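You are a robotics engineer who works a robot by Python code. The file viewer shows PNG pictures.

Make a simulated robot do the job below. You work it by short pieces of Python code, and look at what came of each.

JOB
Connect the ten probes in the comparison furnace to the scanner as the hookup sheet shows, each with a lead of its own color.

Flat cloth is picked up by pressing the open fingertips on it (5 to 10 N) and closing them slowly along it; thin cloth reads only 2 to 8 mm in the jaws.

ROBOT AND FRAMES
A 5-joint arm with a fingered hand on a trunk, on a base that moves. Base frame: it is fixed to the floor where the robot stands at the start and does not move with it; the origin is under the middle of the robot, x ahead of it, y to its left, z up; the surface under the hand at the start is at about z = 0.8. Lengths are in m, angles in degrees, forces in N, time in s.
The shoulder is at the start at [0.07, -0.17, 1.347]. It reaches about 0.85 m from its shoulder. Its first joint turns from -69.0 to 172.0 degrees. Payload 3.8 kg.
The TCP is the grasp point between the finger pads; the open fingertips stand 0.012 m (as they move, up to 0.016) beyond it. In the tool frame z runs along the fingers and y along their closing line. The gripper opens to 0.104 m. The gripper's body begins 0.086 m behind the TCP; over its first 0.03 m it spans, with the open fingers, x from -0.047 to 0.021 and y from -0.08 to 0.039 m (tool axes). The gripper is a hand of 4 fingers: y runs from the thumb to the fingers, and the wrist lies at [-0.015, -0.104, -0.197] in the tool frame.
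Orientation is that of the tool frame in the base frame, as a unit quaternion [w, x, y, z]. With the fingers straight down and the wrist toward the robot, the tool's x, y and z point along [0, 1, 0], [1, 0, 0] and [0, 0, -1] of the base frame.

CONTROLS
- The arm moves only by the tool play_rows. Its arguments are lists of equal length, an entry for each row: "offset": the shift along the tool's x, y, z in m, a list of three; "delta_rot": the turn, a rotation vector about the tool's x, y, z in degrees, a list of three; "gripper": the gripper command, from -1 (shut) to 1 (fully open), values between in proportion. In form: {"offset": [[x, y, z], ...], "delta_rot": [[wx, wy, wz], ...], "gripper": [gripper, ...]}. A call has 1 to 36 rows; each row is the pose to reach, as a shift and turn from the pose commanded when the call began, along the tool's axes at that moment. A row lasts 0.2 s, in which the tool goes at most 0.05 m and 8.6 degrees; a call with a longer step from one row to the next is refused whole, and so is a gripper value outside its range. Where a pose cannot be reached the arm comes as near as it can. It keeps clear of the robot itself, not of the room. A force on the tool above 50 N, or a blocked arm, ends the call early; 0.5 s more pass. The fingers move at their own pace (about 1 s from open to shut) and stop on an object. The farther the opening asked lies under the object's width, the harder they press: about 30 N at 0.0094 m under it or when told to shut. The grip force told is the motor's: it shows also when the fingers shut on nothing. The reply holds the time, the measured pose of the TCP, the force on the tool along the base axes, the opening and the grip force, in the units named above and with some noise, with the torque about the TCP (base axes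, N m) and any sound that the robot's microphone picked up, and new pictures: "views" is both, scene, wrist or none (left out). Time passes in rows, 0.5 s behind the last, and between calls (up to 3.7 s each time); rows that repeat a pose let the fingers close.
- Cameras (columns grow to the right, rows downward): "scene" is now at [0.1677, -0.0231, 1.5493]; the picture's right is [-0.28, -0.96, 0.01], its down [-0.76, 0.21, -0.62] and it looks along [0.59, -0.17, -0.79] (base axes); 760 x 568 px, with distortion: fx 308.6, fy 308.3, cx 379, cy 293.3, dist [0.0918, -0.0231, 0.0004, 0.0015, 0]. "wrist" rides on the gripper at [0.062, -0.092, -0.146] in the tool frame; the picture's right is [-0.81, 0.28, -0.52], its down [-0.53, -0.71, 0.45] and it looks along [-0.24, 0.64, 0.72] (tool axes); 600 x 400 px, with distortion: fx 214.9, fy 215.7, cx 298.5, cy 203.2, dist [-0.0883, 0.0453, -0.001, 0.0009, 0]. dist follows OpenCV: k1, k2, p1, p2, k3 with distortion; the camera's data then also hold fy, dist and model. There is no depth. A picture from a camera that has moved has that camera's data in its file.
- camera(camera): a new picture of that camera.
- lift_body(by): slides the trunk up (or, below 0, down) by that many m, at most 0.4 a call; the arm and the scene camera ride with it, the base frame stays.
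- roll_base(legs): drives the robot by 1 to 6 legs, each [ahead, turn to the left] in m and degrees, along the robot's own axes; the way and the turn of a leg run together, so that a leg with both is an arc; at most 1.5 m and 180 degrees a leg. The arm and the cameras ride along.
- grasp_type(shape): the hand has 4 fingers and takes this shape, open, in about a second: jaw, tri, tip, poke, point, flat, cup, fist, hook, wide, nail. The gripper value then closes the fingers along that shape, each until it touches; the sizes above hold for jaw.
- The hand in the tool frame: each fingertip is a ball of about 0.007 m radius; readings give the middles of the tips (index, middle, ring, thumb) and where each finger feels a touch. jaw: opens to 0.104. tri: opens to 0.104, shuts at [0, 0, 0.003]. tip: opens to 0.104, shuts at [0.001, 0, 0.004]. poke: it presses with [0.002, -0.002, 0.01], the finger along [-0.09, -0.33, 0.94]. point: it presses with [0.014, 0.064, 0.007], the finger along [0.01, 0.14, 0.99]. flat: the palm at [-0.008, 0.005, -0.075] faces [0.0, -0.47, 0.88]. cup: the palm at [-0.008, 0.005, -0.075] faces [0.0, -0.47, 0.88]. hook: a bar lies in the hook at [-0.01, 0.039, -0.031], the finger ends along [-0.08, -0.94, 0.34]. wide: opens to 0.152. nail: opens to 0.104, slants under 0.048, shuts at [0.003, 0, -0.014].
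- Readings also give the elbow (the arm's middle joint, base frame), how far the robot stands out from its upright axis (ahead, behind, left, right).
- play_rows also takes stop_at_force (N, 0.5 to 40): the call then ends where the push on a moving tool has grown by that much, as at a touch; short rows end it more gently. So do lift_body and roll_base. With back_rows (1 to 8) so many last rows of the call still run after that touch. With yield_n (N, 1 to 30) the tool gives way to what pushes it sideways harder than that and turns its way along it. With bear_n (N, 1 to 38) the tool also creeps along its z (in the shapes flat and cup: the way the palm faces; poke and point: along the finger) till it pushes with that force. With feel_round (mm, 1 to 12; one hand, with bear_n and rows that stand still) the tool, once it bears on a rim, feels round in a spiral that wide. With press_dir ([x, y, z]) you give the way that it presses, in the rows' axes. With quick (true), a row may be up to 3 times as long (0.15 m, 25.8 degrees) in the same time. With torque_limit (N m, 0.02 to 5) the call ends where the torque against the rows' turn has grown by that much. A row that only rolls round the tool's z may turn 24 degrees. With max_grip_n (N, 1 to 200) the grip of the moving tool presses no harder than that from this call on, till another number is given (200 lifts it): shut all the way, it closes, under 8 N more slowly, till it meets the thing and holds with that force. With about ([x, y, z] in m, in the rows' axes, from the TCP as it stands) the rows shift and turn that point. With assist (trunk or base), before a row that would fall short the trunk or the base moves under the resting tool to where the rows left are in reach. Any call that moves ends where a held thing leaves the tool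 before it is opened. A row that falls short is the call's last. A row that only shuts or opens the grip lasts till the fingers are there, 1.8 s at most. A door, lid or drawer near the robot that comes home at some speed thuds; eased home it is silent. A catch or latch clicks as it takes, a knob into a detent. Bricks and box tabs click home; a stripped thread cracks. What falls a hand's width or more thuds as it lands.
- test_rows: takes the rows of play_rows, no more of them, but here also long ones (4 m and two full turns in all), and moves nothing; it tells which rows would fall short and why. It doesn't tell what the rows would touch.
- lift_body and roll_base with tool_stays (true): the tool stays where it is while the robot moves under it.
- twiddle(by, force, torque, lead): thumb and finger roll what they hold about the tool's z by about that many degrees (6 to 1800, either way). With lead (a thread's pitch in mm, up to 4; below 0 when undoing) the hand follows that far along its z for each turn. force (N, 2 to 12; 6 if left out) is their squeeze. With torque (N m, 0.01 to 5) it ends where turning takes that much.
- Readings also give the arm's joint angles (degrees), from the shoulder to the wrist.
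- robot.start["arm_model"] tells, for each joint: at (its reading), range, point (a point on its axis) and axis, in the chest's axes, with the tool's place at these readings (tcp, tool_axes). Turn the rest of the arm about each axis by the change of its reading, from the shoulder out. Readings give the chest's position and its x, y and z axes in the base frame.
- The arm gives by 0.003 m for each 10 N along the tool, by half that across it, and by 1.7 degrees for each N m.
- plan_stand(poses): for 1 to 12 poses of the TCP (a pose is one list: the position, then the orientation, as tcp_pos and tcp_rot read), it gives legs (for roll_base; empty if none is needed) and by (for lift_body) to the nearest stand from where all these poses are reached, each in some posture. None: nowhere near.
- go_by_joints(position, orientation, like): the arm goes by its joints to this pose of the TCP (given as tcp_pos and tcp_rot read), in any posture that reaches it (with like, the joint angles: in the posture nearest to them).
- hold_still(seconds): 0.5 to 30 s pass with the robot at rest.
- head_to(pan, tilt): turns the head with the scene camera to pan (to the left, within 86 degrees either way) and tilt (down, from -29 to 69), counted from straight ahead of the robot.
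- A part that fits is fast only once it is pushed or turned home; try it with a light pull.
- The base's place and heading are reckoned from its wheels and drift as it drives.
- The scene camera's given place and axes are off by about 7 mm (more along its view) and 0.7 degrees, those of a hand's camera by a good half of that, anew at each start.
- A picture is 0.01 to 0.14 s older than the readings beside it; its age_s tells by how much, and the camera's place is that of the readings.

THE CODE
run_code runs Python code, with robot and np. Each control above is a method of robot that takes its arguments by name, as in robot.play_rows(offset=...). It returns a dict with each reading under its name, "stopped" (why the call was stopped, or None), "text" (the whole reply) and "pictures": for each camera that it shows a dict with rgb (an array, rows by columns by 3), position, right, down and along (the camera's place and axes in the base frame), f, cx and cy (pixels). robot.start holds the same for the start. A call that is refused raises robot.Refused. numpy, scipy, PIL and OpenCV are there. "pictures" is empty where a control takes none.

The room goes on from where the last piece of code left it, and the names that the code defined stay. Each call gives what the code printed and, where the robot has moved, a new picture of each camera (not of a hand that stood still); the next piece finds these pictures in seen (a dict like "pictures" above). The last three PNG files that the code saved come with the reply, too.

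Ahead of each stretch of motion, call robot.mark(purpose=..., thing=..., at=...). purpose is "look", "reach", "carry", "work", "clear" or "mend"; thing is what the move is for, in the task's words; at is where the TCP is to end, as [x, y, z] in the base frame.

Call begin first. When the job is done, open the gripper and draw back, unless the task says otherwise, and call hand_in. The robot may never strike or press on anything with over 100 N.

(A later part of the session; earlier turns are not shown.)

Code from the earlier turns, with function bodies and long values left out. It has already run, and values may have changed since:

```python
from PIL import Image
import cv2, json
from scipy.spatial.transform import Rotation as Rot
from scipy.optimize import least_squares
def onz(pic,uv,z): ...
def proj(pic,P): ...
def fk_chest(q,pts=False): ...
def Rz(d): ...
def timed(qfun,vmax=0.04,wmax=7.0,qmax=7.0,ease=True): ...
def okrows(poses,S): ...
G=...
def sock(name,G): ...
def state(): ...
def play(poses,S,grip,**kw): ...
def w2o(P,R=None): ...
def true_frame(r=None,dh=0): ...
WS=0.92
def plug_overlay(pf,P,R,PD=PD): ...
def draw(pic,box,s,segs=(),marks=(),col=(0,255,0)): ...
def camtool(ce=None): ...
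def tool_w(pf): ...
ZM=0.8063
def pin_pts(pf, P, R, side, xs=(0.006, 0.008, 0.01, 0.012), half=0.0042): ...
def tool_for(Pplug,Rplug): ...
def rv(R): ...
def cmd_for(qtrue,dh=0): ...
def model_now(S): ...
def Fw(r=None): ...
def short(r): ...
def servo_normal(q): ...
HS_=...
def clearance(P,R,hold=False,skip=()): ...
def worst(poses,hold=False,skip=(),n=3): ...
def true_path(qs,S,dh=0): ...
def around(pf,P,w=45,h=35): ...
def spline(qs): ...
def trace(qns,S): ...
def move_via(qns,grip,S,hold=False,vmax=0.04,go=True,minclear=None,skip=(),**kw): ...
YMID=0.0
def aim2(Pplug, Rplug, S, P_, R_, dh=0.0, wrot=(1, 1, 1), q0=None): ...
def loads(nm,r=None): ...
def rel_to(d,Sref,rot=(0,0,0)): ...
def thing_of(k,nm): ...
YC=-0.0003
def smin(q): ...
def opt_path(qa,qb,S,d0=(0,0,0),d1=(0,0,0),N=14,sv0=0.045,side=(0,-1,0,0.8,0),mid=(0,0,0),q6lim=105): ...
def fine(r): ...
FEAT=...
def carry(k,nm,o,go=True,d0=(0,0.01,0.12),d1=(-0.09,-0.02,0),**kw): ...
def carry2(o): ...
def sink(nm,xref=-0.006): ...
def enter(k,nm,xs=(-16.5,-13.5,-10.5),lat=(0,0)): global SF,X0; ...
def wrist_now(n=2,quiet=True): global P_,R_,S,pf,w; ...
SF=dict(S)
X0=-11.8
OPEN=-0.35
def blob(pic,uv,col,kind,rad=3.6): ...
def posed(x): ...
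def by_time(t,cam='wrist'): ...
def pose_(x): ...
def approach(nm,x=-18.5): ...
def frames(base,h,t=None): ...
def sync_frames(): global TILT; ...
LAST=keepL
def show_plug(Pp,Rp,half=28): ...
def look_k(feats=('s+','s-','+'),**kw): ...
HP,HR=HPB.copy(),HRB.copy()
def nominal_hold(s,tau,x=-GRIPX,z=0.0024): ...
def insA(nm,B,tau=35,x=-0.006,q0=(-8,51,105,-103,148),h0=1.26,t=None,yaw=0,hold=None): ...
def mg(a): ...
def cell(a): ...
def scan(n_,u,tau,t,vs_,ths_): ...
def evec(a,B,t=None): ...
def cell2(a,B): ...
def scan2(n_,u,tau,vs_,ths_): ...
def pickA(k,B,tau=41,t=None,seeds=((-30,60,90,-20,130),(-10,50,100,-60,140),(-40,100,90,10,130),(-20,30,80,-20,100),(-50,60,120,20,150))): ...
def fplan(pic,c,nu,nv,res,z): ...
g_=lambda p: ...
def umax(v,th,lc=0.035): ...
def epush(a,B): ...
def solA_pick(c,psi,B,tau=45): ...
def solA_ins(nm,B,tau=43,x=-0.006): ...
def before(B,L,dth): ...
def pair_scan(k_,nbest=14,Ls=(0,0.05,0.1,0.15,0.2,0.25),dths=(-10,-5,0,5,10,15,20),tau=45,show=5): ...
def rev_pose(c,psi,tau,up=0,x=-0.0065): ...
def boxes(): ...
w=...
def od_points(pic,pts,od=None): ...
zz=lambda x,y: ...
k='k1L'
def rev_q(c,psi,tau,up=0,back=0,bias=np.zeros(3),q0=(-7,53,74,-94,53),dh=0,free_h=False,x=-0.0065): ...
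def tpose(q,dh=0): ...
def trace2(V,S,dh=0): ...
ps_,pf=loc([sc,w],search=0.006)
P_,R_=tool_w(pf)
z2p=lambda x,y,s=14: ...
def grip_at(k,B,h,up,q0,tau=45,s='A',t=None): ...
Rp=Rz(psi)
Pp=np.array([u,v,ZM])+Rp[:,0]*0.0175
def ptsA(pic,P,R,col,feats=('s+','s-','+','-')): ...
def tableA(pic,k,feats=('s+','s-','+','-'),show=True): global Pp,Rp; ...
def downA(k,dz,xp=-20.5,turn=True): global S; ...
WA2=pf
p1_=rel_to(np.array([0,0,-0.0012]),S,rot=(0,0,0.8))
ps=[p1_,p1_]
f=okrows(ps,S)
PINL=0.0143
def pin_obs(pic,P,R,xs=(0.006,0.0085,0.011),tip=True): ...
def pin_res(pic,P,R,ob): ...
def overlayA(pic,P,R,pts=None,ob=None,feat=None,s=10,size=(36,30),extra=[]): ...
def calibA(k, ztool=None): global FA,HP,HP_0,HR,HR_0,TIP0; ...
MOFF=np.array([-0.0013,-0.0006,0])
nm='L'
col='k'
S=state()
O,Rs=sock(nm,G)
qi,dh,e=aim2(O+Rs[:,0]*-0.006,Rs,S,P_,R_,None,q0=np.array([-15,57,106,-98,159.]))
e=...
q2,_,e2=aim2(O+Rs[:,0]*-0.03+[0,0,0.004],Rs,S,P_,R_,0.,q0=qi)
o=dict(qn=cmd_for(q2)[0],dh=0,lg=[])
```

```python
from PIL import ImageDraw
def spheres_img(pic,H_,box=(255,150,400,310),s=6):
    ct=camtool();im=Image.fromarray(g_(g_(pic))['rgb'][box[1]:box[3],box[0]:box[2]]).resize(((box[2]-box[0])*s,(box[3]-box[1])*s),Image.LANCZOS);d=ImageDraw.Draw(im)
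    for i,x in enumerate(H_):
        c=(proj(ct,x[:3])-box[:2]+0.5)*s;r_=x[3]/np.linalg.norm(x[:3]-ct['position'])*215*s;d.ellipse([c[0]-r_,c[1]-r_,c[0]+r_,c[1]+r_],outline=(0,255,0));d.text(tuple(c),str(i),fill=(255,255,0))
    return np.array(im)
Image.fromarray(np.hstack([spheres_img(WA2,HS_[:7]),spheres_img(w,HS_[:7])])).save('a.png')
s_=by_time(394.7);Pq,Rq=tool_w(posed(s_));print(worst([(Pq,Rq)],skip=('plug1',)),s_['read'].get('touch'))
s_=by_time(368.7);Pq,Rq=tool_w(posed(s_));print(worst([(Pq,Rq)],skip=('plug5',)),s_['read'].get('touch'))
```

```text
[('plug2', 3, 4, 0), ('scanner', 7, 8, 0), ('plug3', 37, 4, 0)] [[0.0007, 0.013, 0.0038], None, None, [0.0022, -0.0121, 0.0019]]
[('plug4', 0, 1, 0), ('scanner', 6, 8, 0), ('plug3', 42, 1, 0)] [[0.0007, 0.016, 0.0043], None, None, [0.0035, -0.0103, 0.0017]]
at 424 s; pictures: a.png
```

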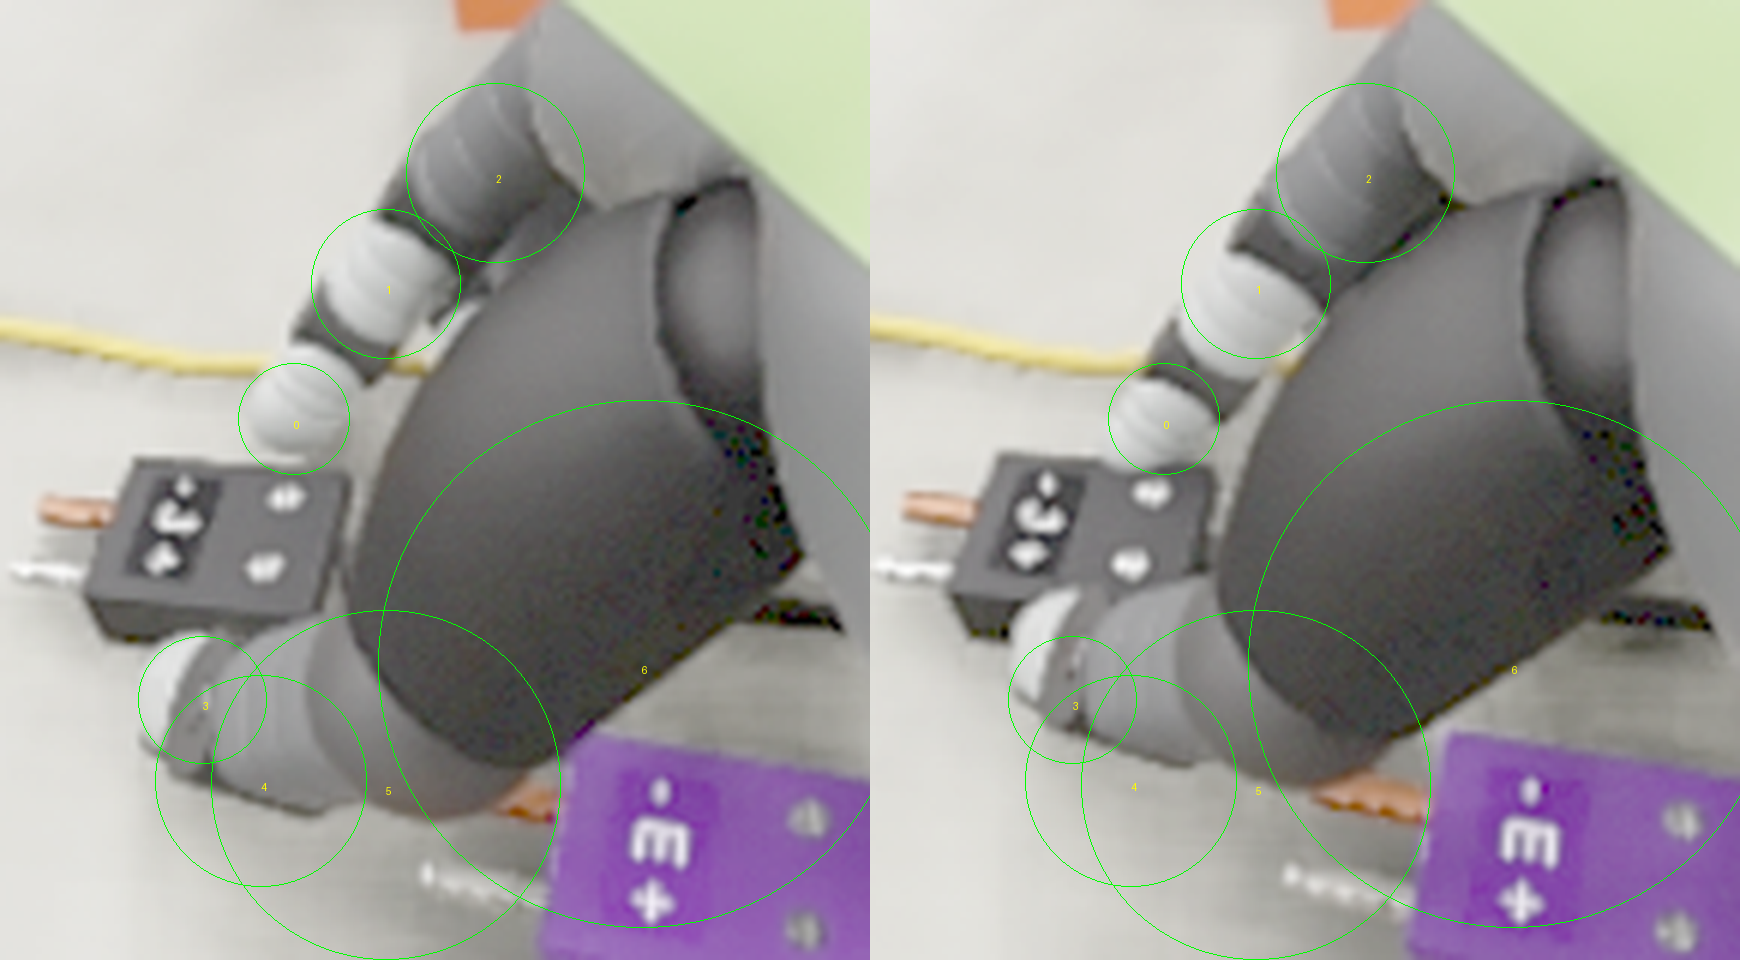

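```python
HS_[4]=(0,-0.032,-0.02,0.011);HS_[5]=(0,-0.036,-0.05,0.014);HS_[6]=(0,-0.032,-0.08,0.02)
q2,_,e2=aim2(O+Rs[:,0]*-0.026,Rs,S,P_,R_,-0.030,q0=qi);qn=cmd_for(q2,-0.030)[0];print(q2.round(),qn.round(),e2.round(1))
o=dict(qn=qn,dh=0,lg=[]);carry(k,nm,o,go=False,d0=(-0.01,0.0,0.15),d1=(-0.05,0.02,0.03),sv0=0.06)
```

```text
[-22.  61. 110. -99. 167.] [-20.  59. 102. -91. 165.] [0.5 0.4 0.2]
min sv 0.055
[-32.  63.  93.  -7. 121.] [0.761 0.319 0.81 ] psi 87 pitch -2 roll 0 e 7 ratio 0.22
[-33.  66.  98. -14. 123.] [0.763 0.32  0.82 ] psi 85 pitch -5 roll 0 e 5 ratio 0.21
[-34.  68. 102. -22. 126.] [0.765 0.32  0.829] psi 82 pitch -8 roll 0 e 2 ratio 0.22
[-34.  70. 106. -30. 128.] [0.767 0.317 0.838] psi 78 pitch -10 roll -0 e 1 ratio 0.24
[-34.  70. 109. -38. 131.] [0.769 0.313 0.845] psi 74 pitch -11 roll -1 e 0 ratio 0.28
[-34.  71. 112. -46. 133.] [0.773 0.306 0.852] psi 68 pitch -12 roll -2 e 1 ratio 0.36
[-33.  70. 114. -54. 136.] [0.778 0.297 0.861] psi 62 pitch -13 roll -2 e 5 ratio 0.49
[-33.  69. 116. -62. 138.] [0.782 0.28  0.871] psi 55 pitch -13 roll -3 e 9 ratio 0.61
[-32.  69. 118. -70. 141.] [0.784 0.258 0.881] psi 48 pitch -13 roll -4 e 13 ratio 0.55
[-31.  68. 119. -77. 144.] [0.785 0.234 0.89 ] psi 40 pitch -13 roll -5 e 15 ratio 0.45
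[-30.  68. 119. -84. 147.] [0.786 0.21  0.897] psi 33 pitch -12 roll -6 e 16 ratio 0.38
[-29.  67. 118. -89. 151.] [0.787 0.185 0.901] psi 25 pitch -10 roll -7 e 16 ratio 0.35
[-28.  65. 116. -93. 154.] [0.791 0.16  0.9  ] psi 18 pitch -8 roll -8 e 15 ratio 0.34
[-26.  64. 112. -95. 158.] [0.797 0.136 0.894] psi 11 pitch -6 roll -7 e 14 ratio 0.34
[-23.  61. 107. -94. 161.] [0.807 0.117 0.885] psi 5 pitch -3 roll -4 e 13 ratio 0.36
[-21.  60. 104. -92. 164.] [0.817 0.109 0.878] psi 2 pitch -1 roll -1 e 12 ratio 0.37
[-20.  59. 102. -91. 165.] [0.821 0.106 0.875] psi 0 pitch -0 roll 0 e 12 ratio 0.38
path rows 17 offset [7, 5, 2, 1, 0, 1, 5, 9, 13, 15, 16, 16, 15, 14, 13, 12, 12] min ratio 0.21 centres [2.8, 2.0, 2.4, -0.0, -0.4, -0.8] clear [('table', 3, 16, 0), ('plugM', 19, 0, 16), ('probeL', 19, 16, 16)] 
NOT RUN
at 424 s; pictures: scene, wrist
```

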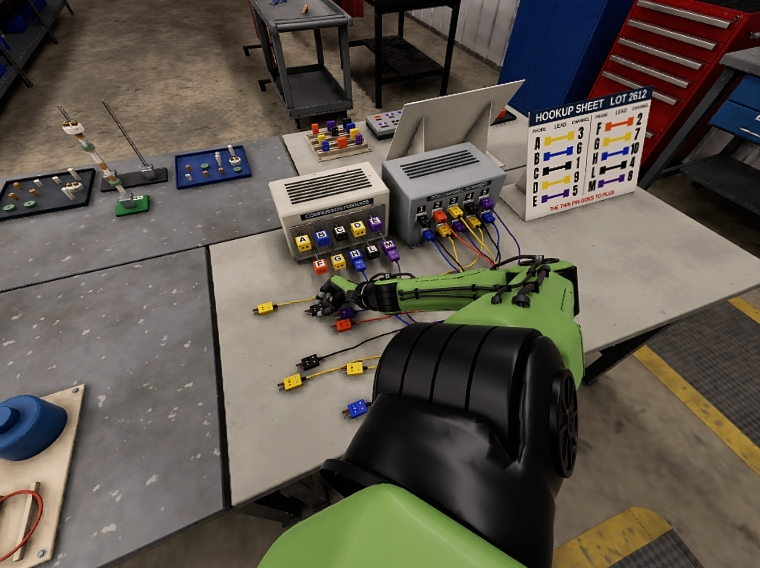

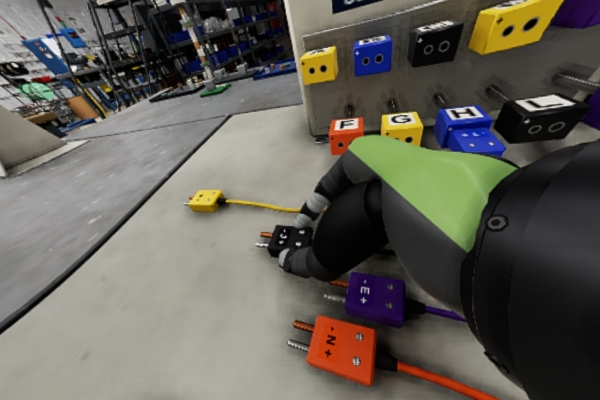

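```python
def heldA(pic,col,usepins=True,psig=0.45,show=True,feats=None,tips=(1,-1),verbose=True,P0=None,R0=None):
    ct=dict(camtool(),rgb=pic['rgb']);T=np.array(pic['read']['fingertips'])[[0,3]];m0=TIP0.mean(0);dm=T.mean(0)-m0
    a0=TIP0[0]-TIP0[1];a1=T[0]-T[1];dr=np.cross(a0,a1)/np.linalg.norm(a0)/np.linalg.norm(a1);Rb=Rot.from_rotvec(dr*0.6).as_matrix()@HR_0;piv=HR_0.T@(m0-HP_0)
    def pose(x): R=Rb@Rot.from_rotvec(np.radians(x[3:])).as_matrix();return m0+dm*0.8+Rb@(x[:3]*1e-3)-R@piv,R
    P0=HP if P0 is None else P0;R0=HR if R0 is None else R0;x=np.r_[Rb.T@(P0+R0@piv-m0-dm*0.8)*1e3,np.degrees(rv(Rb.T@R0))];ob=[];fa={a_:v_ for a_,v_ in FA.items() if feats is None or a_ in feats}
    for it in range(4):
        P,R=pose(x);pts={a_:blob(pic,proj(ct,P+R@L),col,a_) for a_,L in fa.items()};pts={a_:b_ for a_,b_ in pts.items() if b_ is not None}
        if usepins and it>0: ob=[o_ for o_ in pin_obs(ct,P,R) if o_[4] in tips]
        def f(x):
            P,R=pose(x);return np.r_[np.concatenate([(proj(ct,P+R@fa[a_])-b_)/0.22 for a_,b_ in pts.items()]),pin_res(ct,P,R,ob)/psig if ob else [],x/[1.0,0.3,0.8,1.0,12,1.0]]
        x=least_squares(f,x,loss='soft_l1').x
    P,R=pose(x)
    if verbose: print('heldA%s: change'%(' +pins' if usepins else ''),x.round(1),'tau %.1f'%np.degrees(np.arctan2(R[2,0],R[0,0])),'pin tip',((P+R[:,0]*PINL)*1e3).round(1),'res',{a_:(proj(ct,P+R@fa[a_])-b_).round(1).tolist() for a_,b_ in pts.items()},pin_res(ct,P,R,ob).round(1) if ob else '')
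    return P,R,overlayA(ct,P,R,pts,ob,FA)
def lookA(col,mix=None,**kw):
    global HP,HR
    O,Rs=sock(nm,G);Pa,Ra,_=heldA(w,col,False);Pb,Rb_,im=heldA(w,col,True,**kw)
    for tag,(P,R) in (('old',(HP,HR)),('marks',(Pa,Ra)),('pins',(Pb,Rb_))): print(' ',tag,'pin tips',((P_+R_@(P+R[:,0]*PINL)-O)*1e3).round(1),'deg',np.degrees(rv(R_@R@Rs.T)).round(1))
    holes=proj(pf,O+np.array([[0,s_*G['hs']/2,0] for s_ in (1,-1)]));big=draw(pf,(215,170,345,290),5,plug_overlay(pf,P_+R_@Pb,R_@Rb_),[(holes,(255,0,0))])
    Image.fromarray(np.hstack([im[:,:im.shape[1]//2],big])).save('a.png');print('F',Fw(),LAST.get('touch'),LAST['finger_force']);return (Pa,Ra),(Pb,Rb_)
r=carry(k,nm,o,go=True,d0=(-0.01,0.0,0.15),d1=(-0.05,0.02,0.03),sv0=0.06)
if r is not None: fa_,fb_=lookA(col)
```

```text
min sv 0.055
path rows 17 offset [7, 5, 2, 1, 0, 1, 5, 9, 13, 15, 16, 16, 15, 14, 13, 12, 12] min ratio 0.21 centres [2.8, 2.0, 2.4, -0.0, -0.4, -0.8] clear [('table', 3, 16, 0), ('plugM', 19, 0, 16), ('probeL', 19, 16, 16)] 
NOT RUN
HALT
at 424 s; pictures: scene, wrist
```

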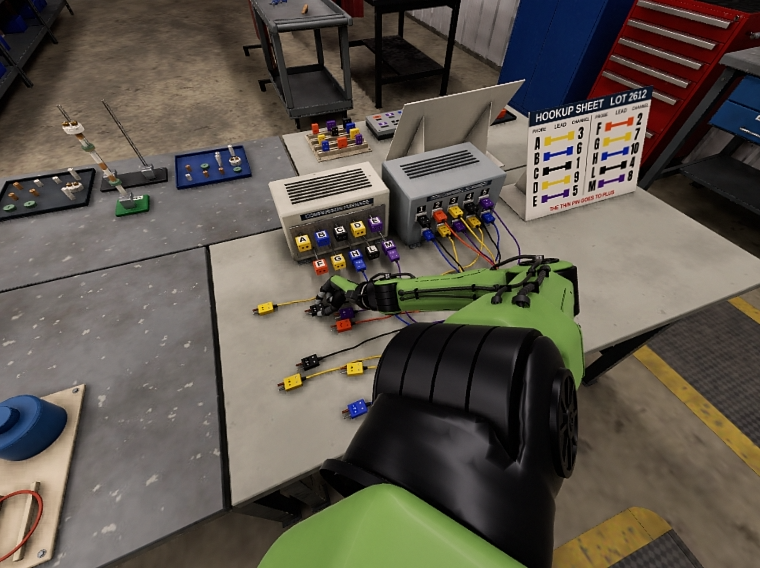

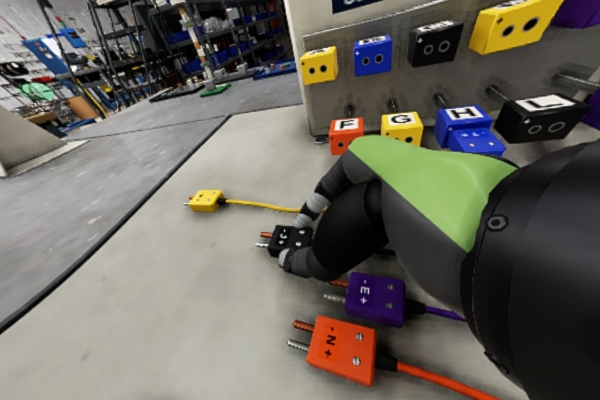

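```python
def carryA(k,nm,o,go=True,d0=(-0.01,0.0,0.15),d1=(-0.05,0.02,0.03),mark=True,**kw):
    S=state();V=opt_path(S['q'],o['qn'],S,d0=d0,d1=d1,sv0=0.06,**kw);qs=timed(spline([S['q']]+list(V)),0.04,7.5,8.0);tp,es=true_path(qs,S)
    tb=[clearance(P,R,True)['table'][0]*1e3 for P,R in tp];print('min sv %.3f'%min(smin(q) for q in V),'table',np.round(tb[:5]),round(min(tb[3:])),'e max %.0f'%(es.max()*1e3))
    if not go: trace(V,S)
    ok=go and tb[0]>1 and min(tb[2:])>10 and es.max()<0.0235
    if ok and mark: robot.mark(purpose='carry',thing=thing_of(k,nm),at=w2o(tool_for(*sock(nm,G))[0]).tolist())
    r=move_via(V,-1,S,hold=True,go=ok,minclear=6,skip=('table',))
    if not fine(r): return None
    return carry2(o)
r=carryA(k,nm,o)
if r is not None: fa_,fb_=lookA(col)
```

```text
min sv 0.055 table [ 3. 13. 22. 29. 37.] 29 e max 16
path rows 17 offset [7, 5, 2, 1, 0, 1, 5, 9, 13, 15, 16, 16, 15, 14, 13, 12, 12] min ratio 0.21 centres [2.8, 2.0, 2.4, -0.0, -0.4, -0.8] clear [('plugM', 19, 0, 16), ('probeL', 19, 16, 16), ('plugH', 20, 3, 16)] 
t 428.2 F [-0.  -0.3 -0.7] now [-0.  -0.3 -0.7] T [-0.02, -0.02, 0.0] tilt [2.24 0.01] w 0.0206 13.7 [-21.6  61.  110.1 -99.3 166.7] []
loc ['C,D,E,G,***'] rms 0.06 pe [[-0.5, -0.1, 0.8, 0.1, 0.0, -0.0]] base [ 0.13   0.357 40.413]
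heldA: change [ 0.3  0.2 -0.9  0.3 -1.9 -0.5] tau 43.7 pin tip [26.1 -1.4 31. ] res {'s+': [0.0, 0.1], 's-': [-0.1, -0.2], '+': [0.2, -0.1], '-': [-0.1, 0.0]} 
heldA +pins: change [ 0.3  0.1 -0.9 -0.3 -1.4 -1.6] tau 44.2 pin tip [25.8 -0.6 31.3] res {'s+': [-0.1, 0.2], 's-': [0.0, -0.2], '+': [0.2, -0.2], '-': [0.1, -0.1]} [-0.   0.1 -0.1  0.2 -0.2 -0.4 -0.3  0.6]
  old pin tips [-12.2  -0.5  28.8] deg [0.3 0.3 0.1]
  marks pin tips [-11.8  -1.1  29.7] deg [ 0.5 -1.5 -0.2]
  pins pin tips [-11.9  -1.9  29.3] deg [-0.1 -1.1 -1.4]
F [-0.  -0.3 -0.7] [[0.0012, 0.0109, 0.0044], None, None, [0.0017, -0.0138, 0.0035]] 13.7
at 428 s; pictures: scene, wrist, a.png
```

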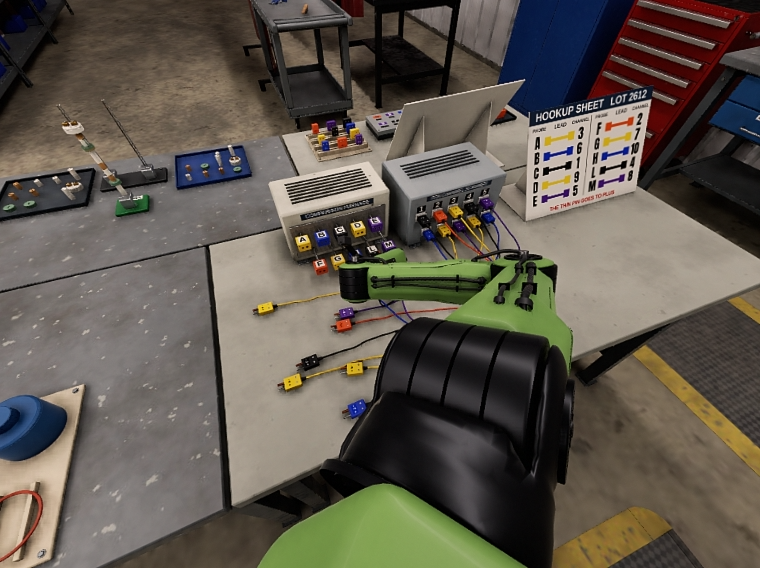

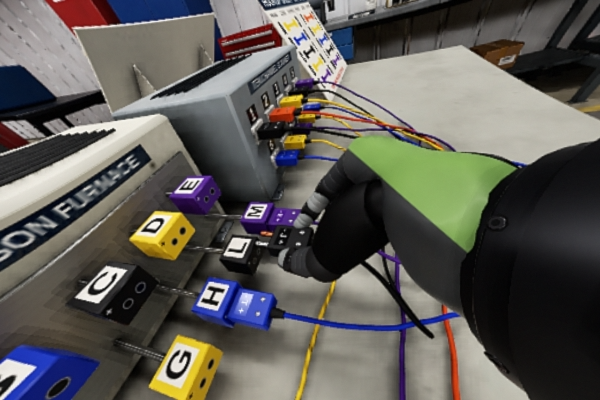

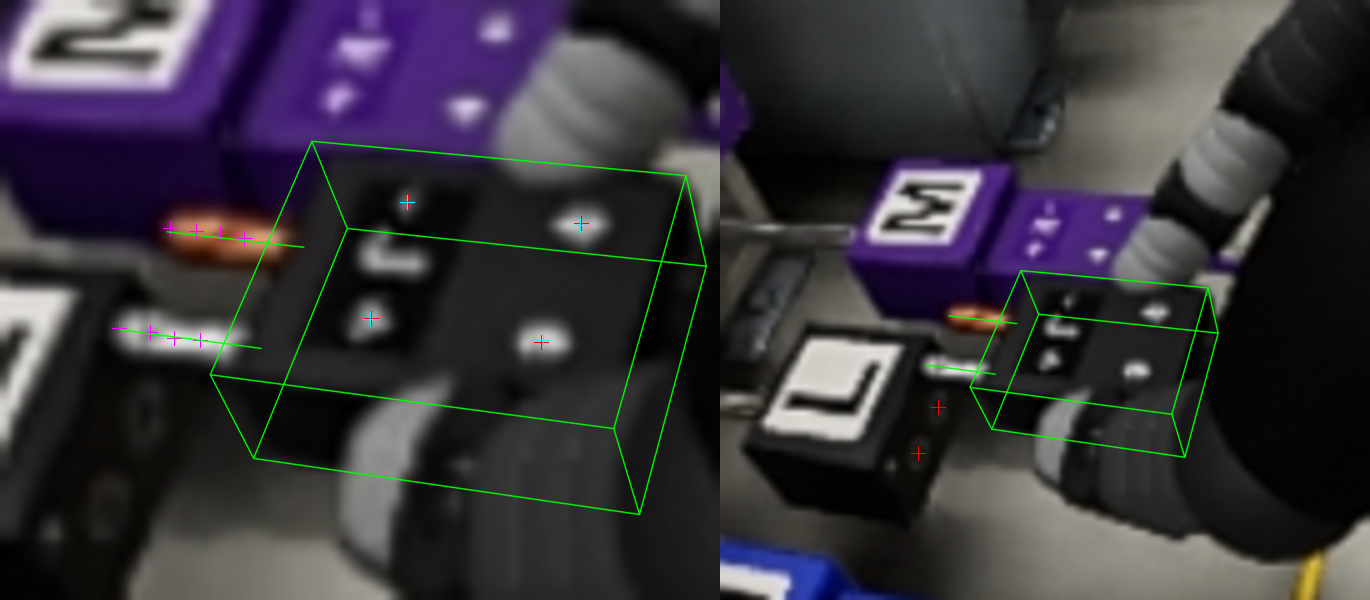

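```python
def take(fa_,fb_,wm=0.4,keep=0.0):
    global HP,HR
    P=fa_[0]*wm+fb_[0]*(1-wm);R=Rot.from_matrix([fa_[1],fb_[1]]).mean([wm,1-wm]).as_matrix();HP=HP*keep+P*(1-keep);HR=Rot.from_matrix([HR,R]).mean([keep+1e-9,1-keep]).as_matrix()
take(fa_,fb_);O,Rs=sock(nm,G)
qi,dh,e=aim2(O+Rs[:,0]*-0.006,Rs,S,P_,R_,None);print(qi.round(),dh,[aim2(O+Rs[:,0]*x,Rs,S,P_,R_,dh)[2].round(1) for x in (-0.018,0.008)],'face now',((P_+R_@HP-O)*1e3).round(1))
if -0.036<dh<-0.02:
    r=sink(nm);wrist_now(3,False);fa_,fb_=lookA(col)
```

```text
[-18.  60. 106. -96. 162.] -0.02576772070071615 [array([-0.2, -0.2, -0.1]), array([0.3, 0.2, 0.1])] face now [-26.2  -1.3  29.2]
dh -25.8 face then [-26.8  -0.5   3.4] [('plugH', 6, 3, 7), ('plugM', 6, 0, 7), ('probeL', 11, 15, 5)]
t 429.2 F [-0.4  0.7 -1. ] now [-0.4  0.7 -1. ] T [-0.01, -0.01, -0.01] tilt [2.22 0.  ] w 0.0206 13.4 [-21.6  61.  110.1 -99.  166.9] []
loc ['C,D,E,G,***'] rms 0.06 pe [[1.2, -0.4, 0.3, 0.1, -0.0, -0.0]] base [ 0.13   0.357 40.385]
heldA: change [ 0.2  0.2 -0.9  0.6 -1.6 -0.4] tau 44.0 pin tip [25.9 -1.5 31.2] res {'s+': [0.0, 0.1], 's-': [-0.1, -0.1], '+': [0.2, -0.0], '-': [-0.0, -0.0]} 
heldA +pins: change [ 0.2  0.1 -1.  -0.2 -0.8 -1.7] tau 44.8 pin tip [25.5 -0.6 31.5] res {'s+': [-0.2, 0.2], 's-': [-0.0, -0.2], '+': [0.2, -0.1], '-': [0.2, -0.2]} [-0.2 -0.1 -0.1  0.8 -0.2 -0.1 -0.5  0.2]
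  old pin tips [-12.2  -0.3   4.3] deg [ 0.3 -1.4 -0.8]
  marks pin tips [-12.2   0.2   4.3] deg [ 0.9 -1.4 -0.1]
  pins pin tips [-12.3  -0.7   3.8] deg [ 0.1 -0.7 -1.4]
F [-0.4  0.7 -1. ] [[0.0011, 0.0111, 0.0035], None, None, [0.003, -0.0143, 0.0029]] 13.4
at 429 s; pictures: scene, wrist, a.png
```

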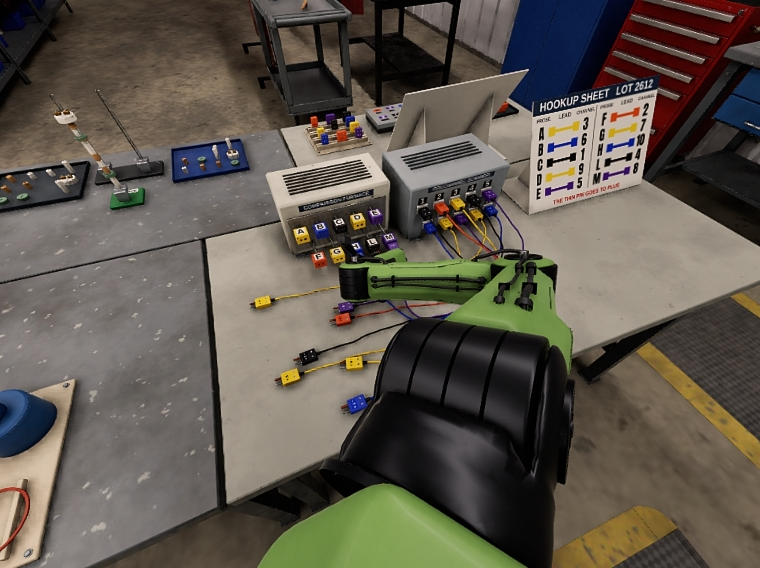

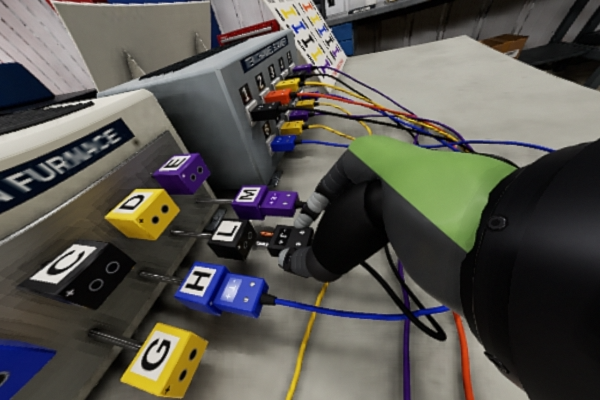

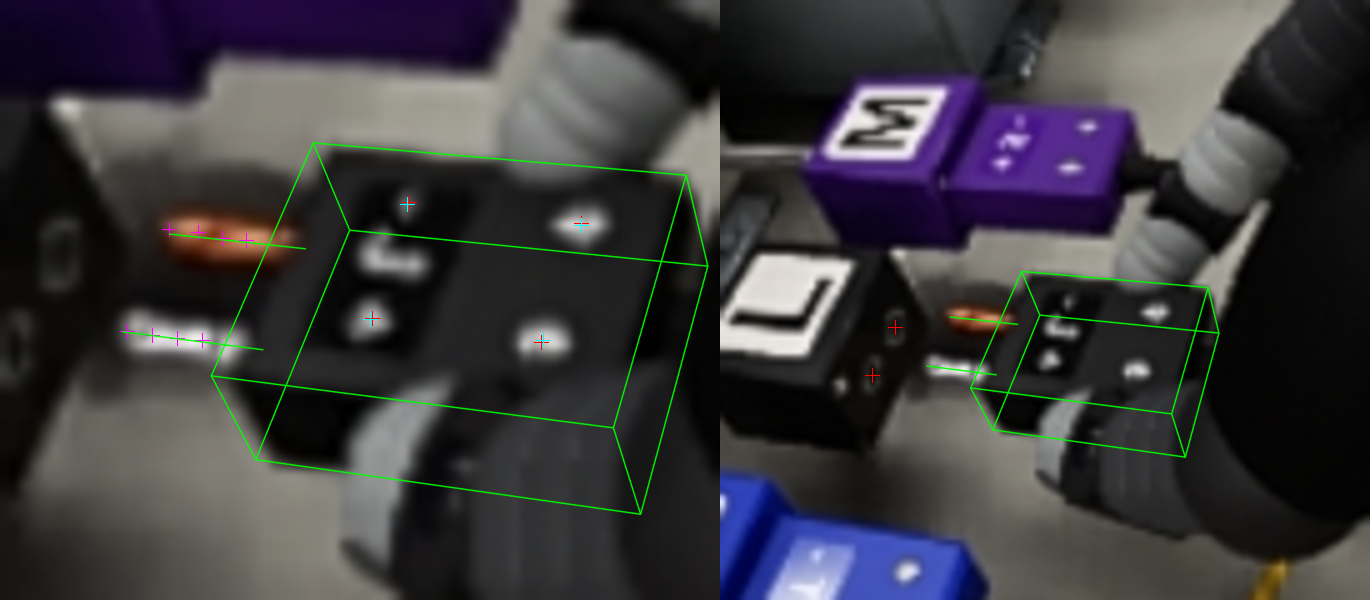

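```python
take(fa_,fb_,keep=0.3)
r=approach(nm,x=-18.3)
if r is not None: wrist_now(3,False);fa_,fb_=lookA(col)
```

```text
turn left [-0.1 -0.1 -0.1] [0. 0. 0.] e 12 
t 430.1 F [-0.5  0.5 -0.7] now [-0.5  0.5 -0.7] T [0.0, -0.02, 0.01] tilt [2.23 0.01] w 0.0206 13.0 [-20.1  60.4 108.  -97.5 164. ] []
loc ['C,D,E,G,***'] rms 0.07 pe [[0.4, 0.0, -0.6, 0.1, 0.0, -0.3]] base [ 0.131  0.358 40.298]
heldA: change [ 0.2  0.1 -1.   0.5 -1.6 -0.4] tau 44.0 pin tip [25.9 -1.5 31.2] res {'s+': [-0.0, 0.1], 's-': [-0.0, -0.2], '+': [0.1, -0.0], '-': [-0.1, -0.0]} 
heldA +pins: change [ 0.3  0.  -1.  -0.2 -1.1 -1.6] tau 44.5 pin tip [25.6 -0.6 31.5] res {'s+': [-0.2, 0.2], 's-': [0.0, -0.1], '+': [0.1, -0.1], '-': [0.2, -0.2]} [-0.3 -0.1 -0.2  1.4 -0.1  0.  -0.5  0.2]
  old pin tips [-4.1 -0.9 -0.7] deg [-0.   0.1 -0.2]
  marks pin tips [-4.1 -0.3 -0.4] deg [ 0.5 -0.3  0.5]
  pins pin tips [-4.1 -1.2 -0.8] deg [-0.3  0.3 -0.7]
F [-0.5  0.5 -0.7] [[0.001, 0.0103, 0.004], None, None, [0.0019, -0.014, 0.0031]] 13.0
at 430 s; pictures: scene, wrist, a.png
```

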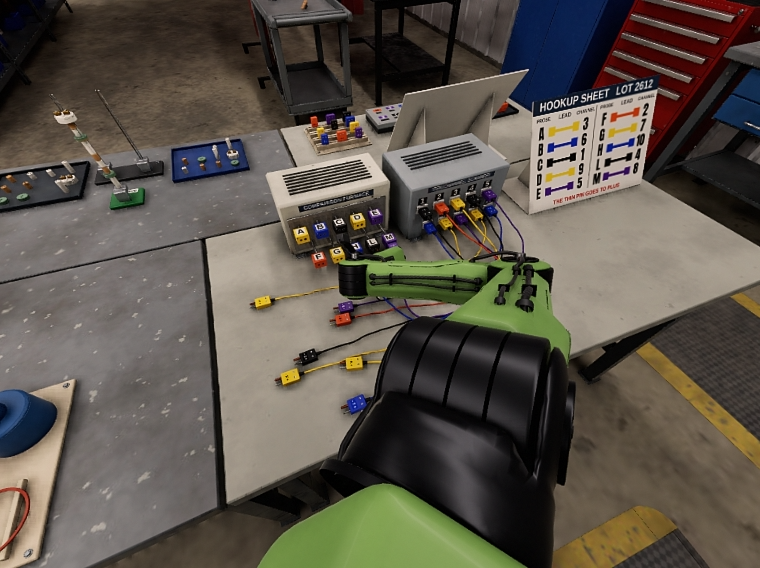

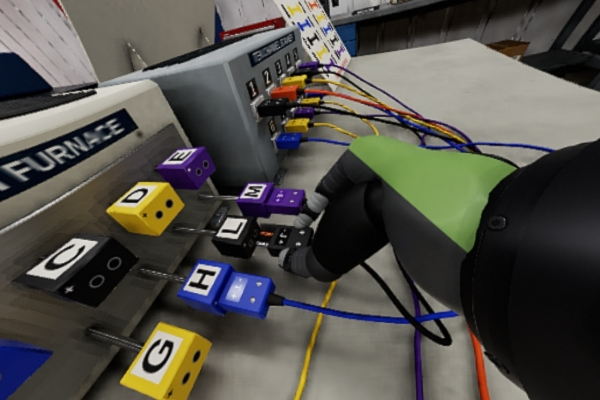

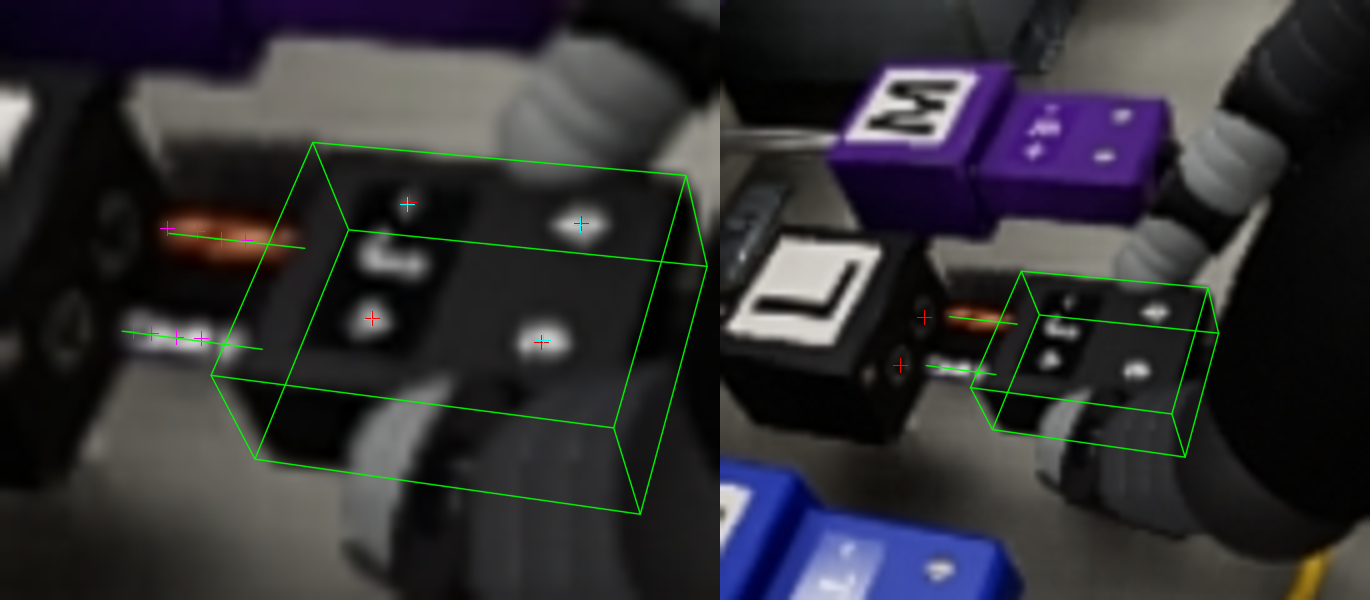

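```python
take(fa_,fb_,keep=0.3)
ok=enter(k,nm,xs=(-16.3,-13.3,-10.3),lat=(0,0.0));print(ok);fa_,fb_=lookA(col,tips=())
```

```text
turn left [0. 0. 0.] [0.2 0.1 0.1] e 11 
t 430.9 F [-0.  -0.3  0.5] now [-0.  -0.3  0.5] T [0.02, -0.02, -0.01] tilt [2.24 0.01] w 0.0206 13.3 [-18.5  59.9 106.3 -96.5 162.5] []
face [-11.1  -0.8  -0.8] F [-0.  -0.3  0.5]
True
heldA: change [ 0.2  0.1 -1.   0.5 -2.7  0.1] tau 42.9 pin tip [26.3 -1.7 30.7] res {'s+': [-0.1, 0.1], 's-': [0.0, -0.1], '+': [0.2, 0.0], '-': [-0.0, -0.1]} 
heldA +pins: change [ 0.2  0.1 -1.   0.5 -2.7  0.1] tau 42.9 pin tip [26.3 -1.7 30.7] res {'s+': [-0.1, 0.1], 's-': [0.0, -0.1], '+': [0.2, 0.0], '-': [-0.0, -0.1]} 
  old pin tips [ 3.2 -0.8 -0.8] deg [0.1 0.3 0.1]
  marks pin tips [3.2 0.  0. ] deg [ 0.5 -1.1  1.3]
  pins pin tips [3.2 0.  0. ] deg [ 0.5 -1.1  1.3]
F [-0.  -0.3  0.5] [[0.0013, 0.0113, 0.004], None, None, [0.0023, -0.0135, 0.003]] 13.3
at 431 s; pictures: scene, wrist, a.png
```

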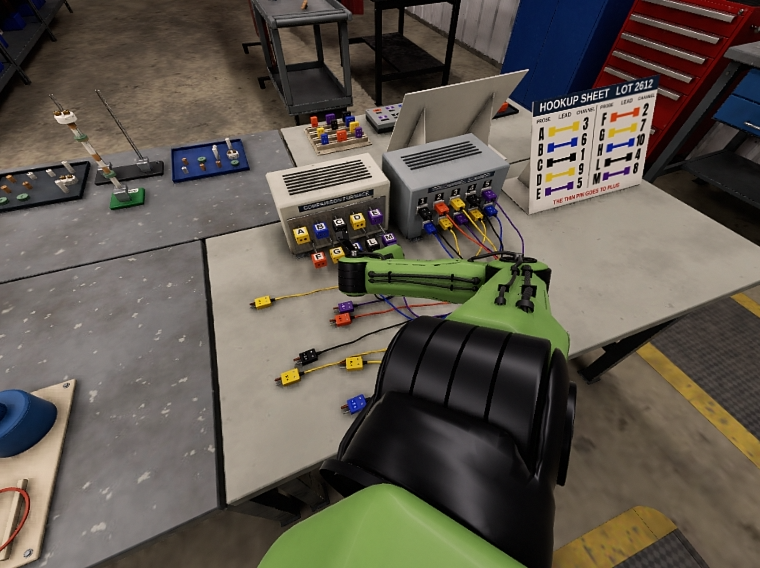

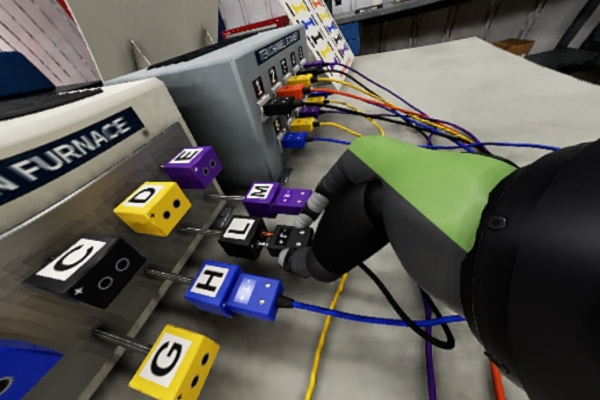

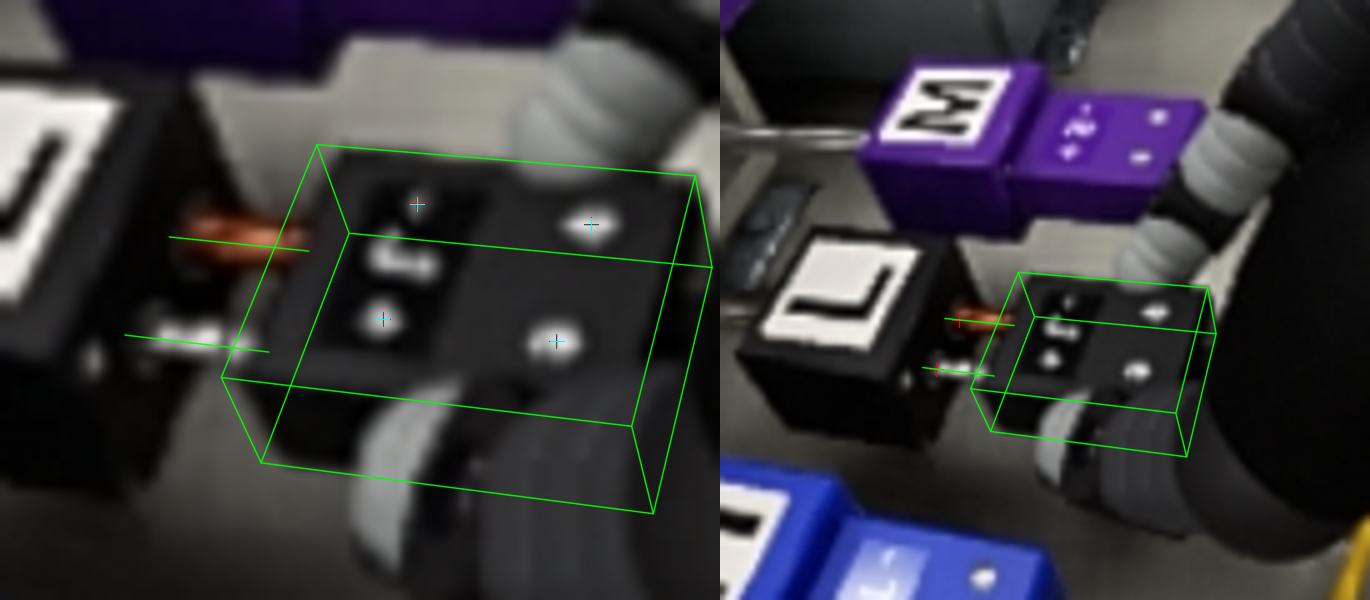

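```python
def homeA(nm,col,lead=(0.55,0.27,0.13),steps=((5,-7.5),(10,-6),(13,-3.5),(15,-1),(16,0.5)),hold=1,yaw=0.0,shift=0.0):
    ps=[rel_to(np.array([x-X0+lead[0]*F,lead[1]*F,lead[2]*F])*1e-3,SF,rot=(0,0,yaw*F/16)) for F,x in steps]
    if shift:
        qm=model_now(SF)[2];nn=servo_normal(qm);c,Rch=true_frame();sg=np.sign((c+Rch@fk_chest(qm)[0]-SF['P'])@nn[:3])*shift
        ps=[(P+sg*min(1,(i+1)/2)*nn[:3],Rot.from_rotvec(sg*min(1,(i+1)/2)*nn[3:]/WS**2).as_matrix()@R) for i,(P,R) in enumerate(ps)]
    ps+=[ps[-1]]*hold;f=okrows(ps,S)
    if f: print(f);return None
    r=play(ps,S,-1);short(r);print('gap to command %.1f'%(np.linalg.norm(np.array(r['tcp_pos'])-ps[-1][0])*1e3));feelA(nm,col);return 'snap' in r['text']
def feelA(nm,col):
    wrist_now(2,True);O,Rs=sock(nm,G);t=np.array(LAST['fingertips']);print('tips',(t[[0,3]]*1e3).round(1).tolist(),'in socket frame',((P_+t[[0,3]]@R_.T-O)*1e3).round(1).tolist());loads(nm);return lookA(col,tips=())
print('gap now %.1f'%(np.linalg.norm(np.array(LAST['tcp_pos'])-S['P'])*1e3))
ok=homeA(nm,col);print(ok)
```

```text
gap now 10.2
t 432.3 F [-13.7   6.7  10.7] now [-13.7   6.7  10.7] T [-0.16, 0.03, -0.09] tilt [ 2.02 -0.09] w 0.0173 29.9 [-14.   58.7 102.4 -95.9 158.3] []
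gap to command 18.7
tips [[2.0, 11.2, 3.4], [-6.9, -17.2, 1.3]] in socket frame [[-17.6, -12.9, 8.1], [-24.4, 15.6, 2.5]]
force [-13.7   6.7  10.7] moment at the pins [-0.238  0.138 -0.278]
heldA: change [  0.6  -0.3  12.8  -5.9  29.  -18.3] tau 71.5 pin tip [17.1  5.1 28.1] res {'s+': [-0.1, -0.2], 's-': [1.6, -0.0], '+': [-0.1, 0.3], '-': [-0.0, 0.1]} 
heldA +pins: change [  0.6  -0.3  12.8  -5.9  29.  -18.3] tau 71.5 pin tip [17.1  5.1 28.1] res {'s+': [-0.1, -0.2], 's-': [1.6, -0.0], '+': [-0.1, 0.3], '-': [-0.0, 0.1]} 
  old pin tips [19.3 -2.2  3.7] deg [-0.2  1.  -0.7]
  marks pin tips [10.6 -8.1  0.3] deg [-16.   29.3 -11. ]
  pins pin tips [10.6 -8.1  0.3] deg [-16.   29.3 -11. ]
F [-13.7   6.7  10.7] [[-0.0023, 0.0119, 0.0081], None, None, [-0.0069, -0.0126, 0.002]] 29.9
False
at 432 s; pictures: scene, wrist, a.png
```

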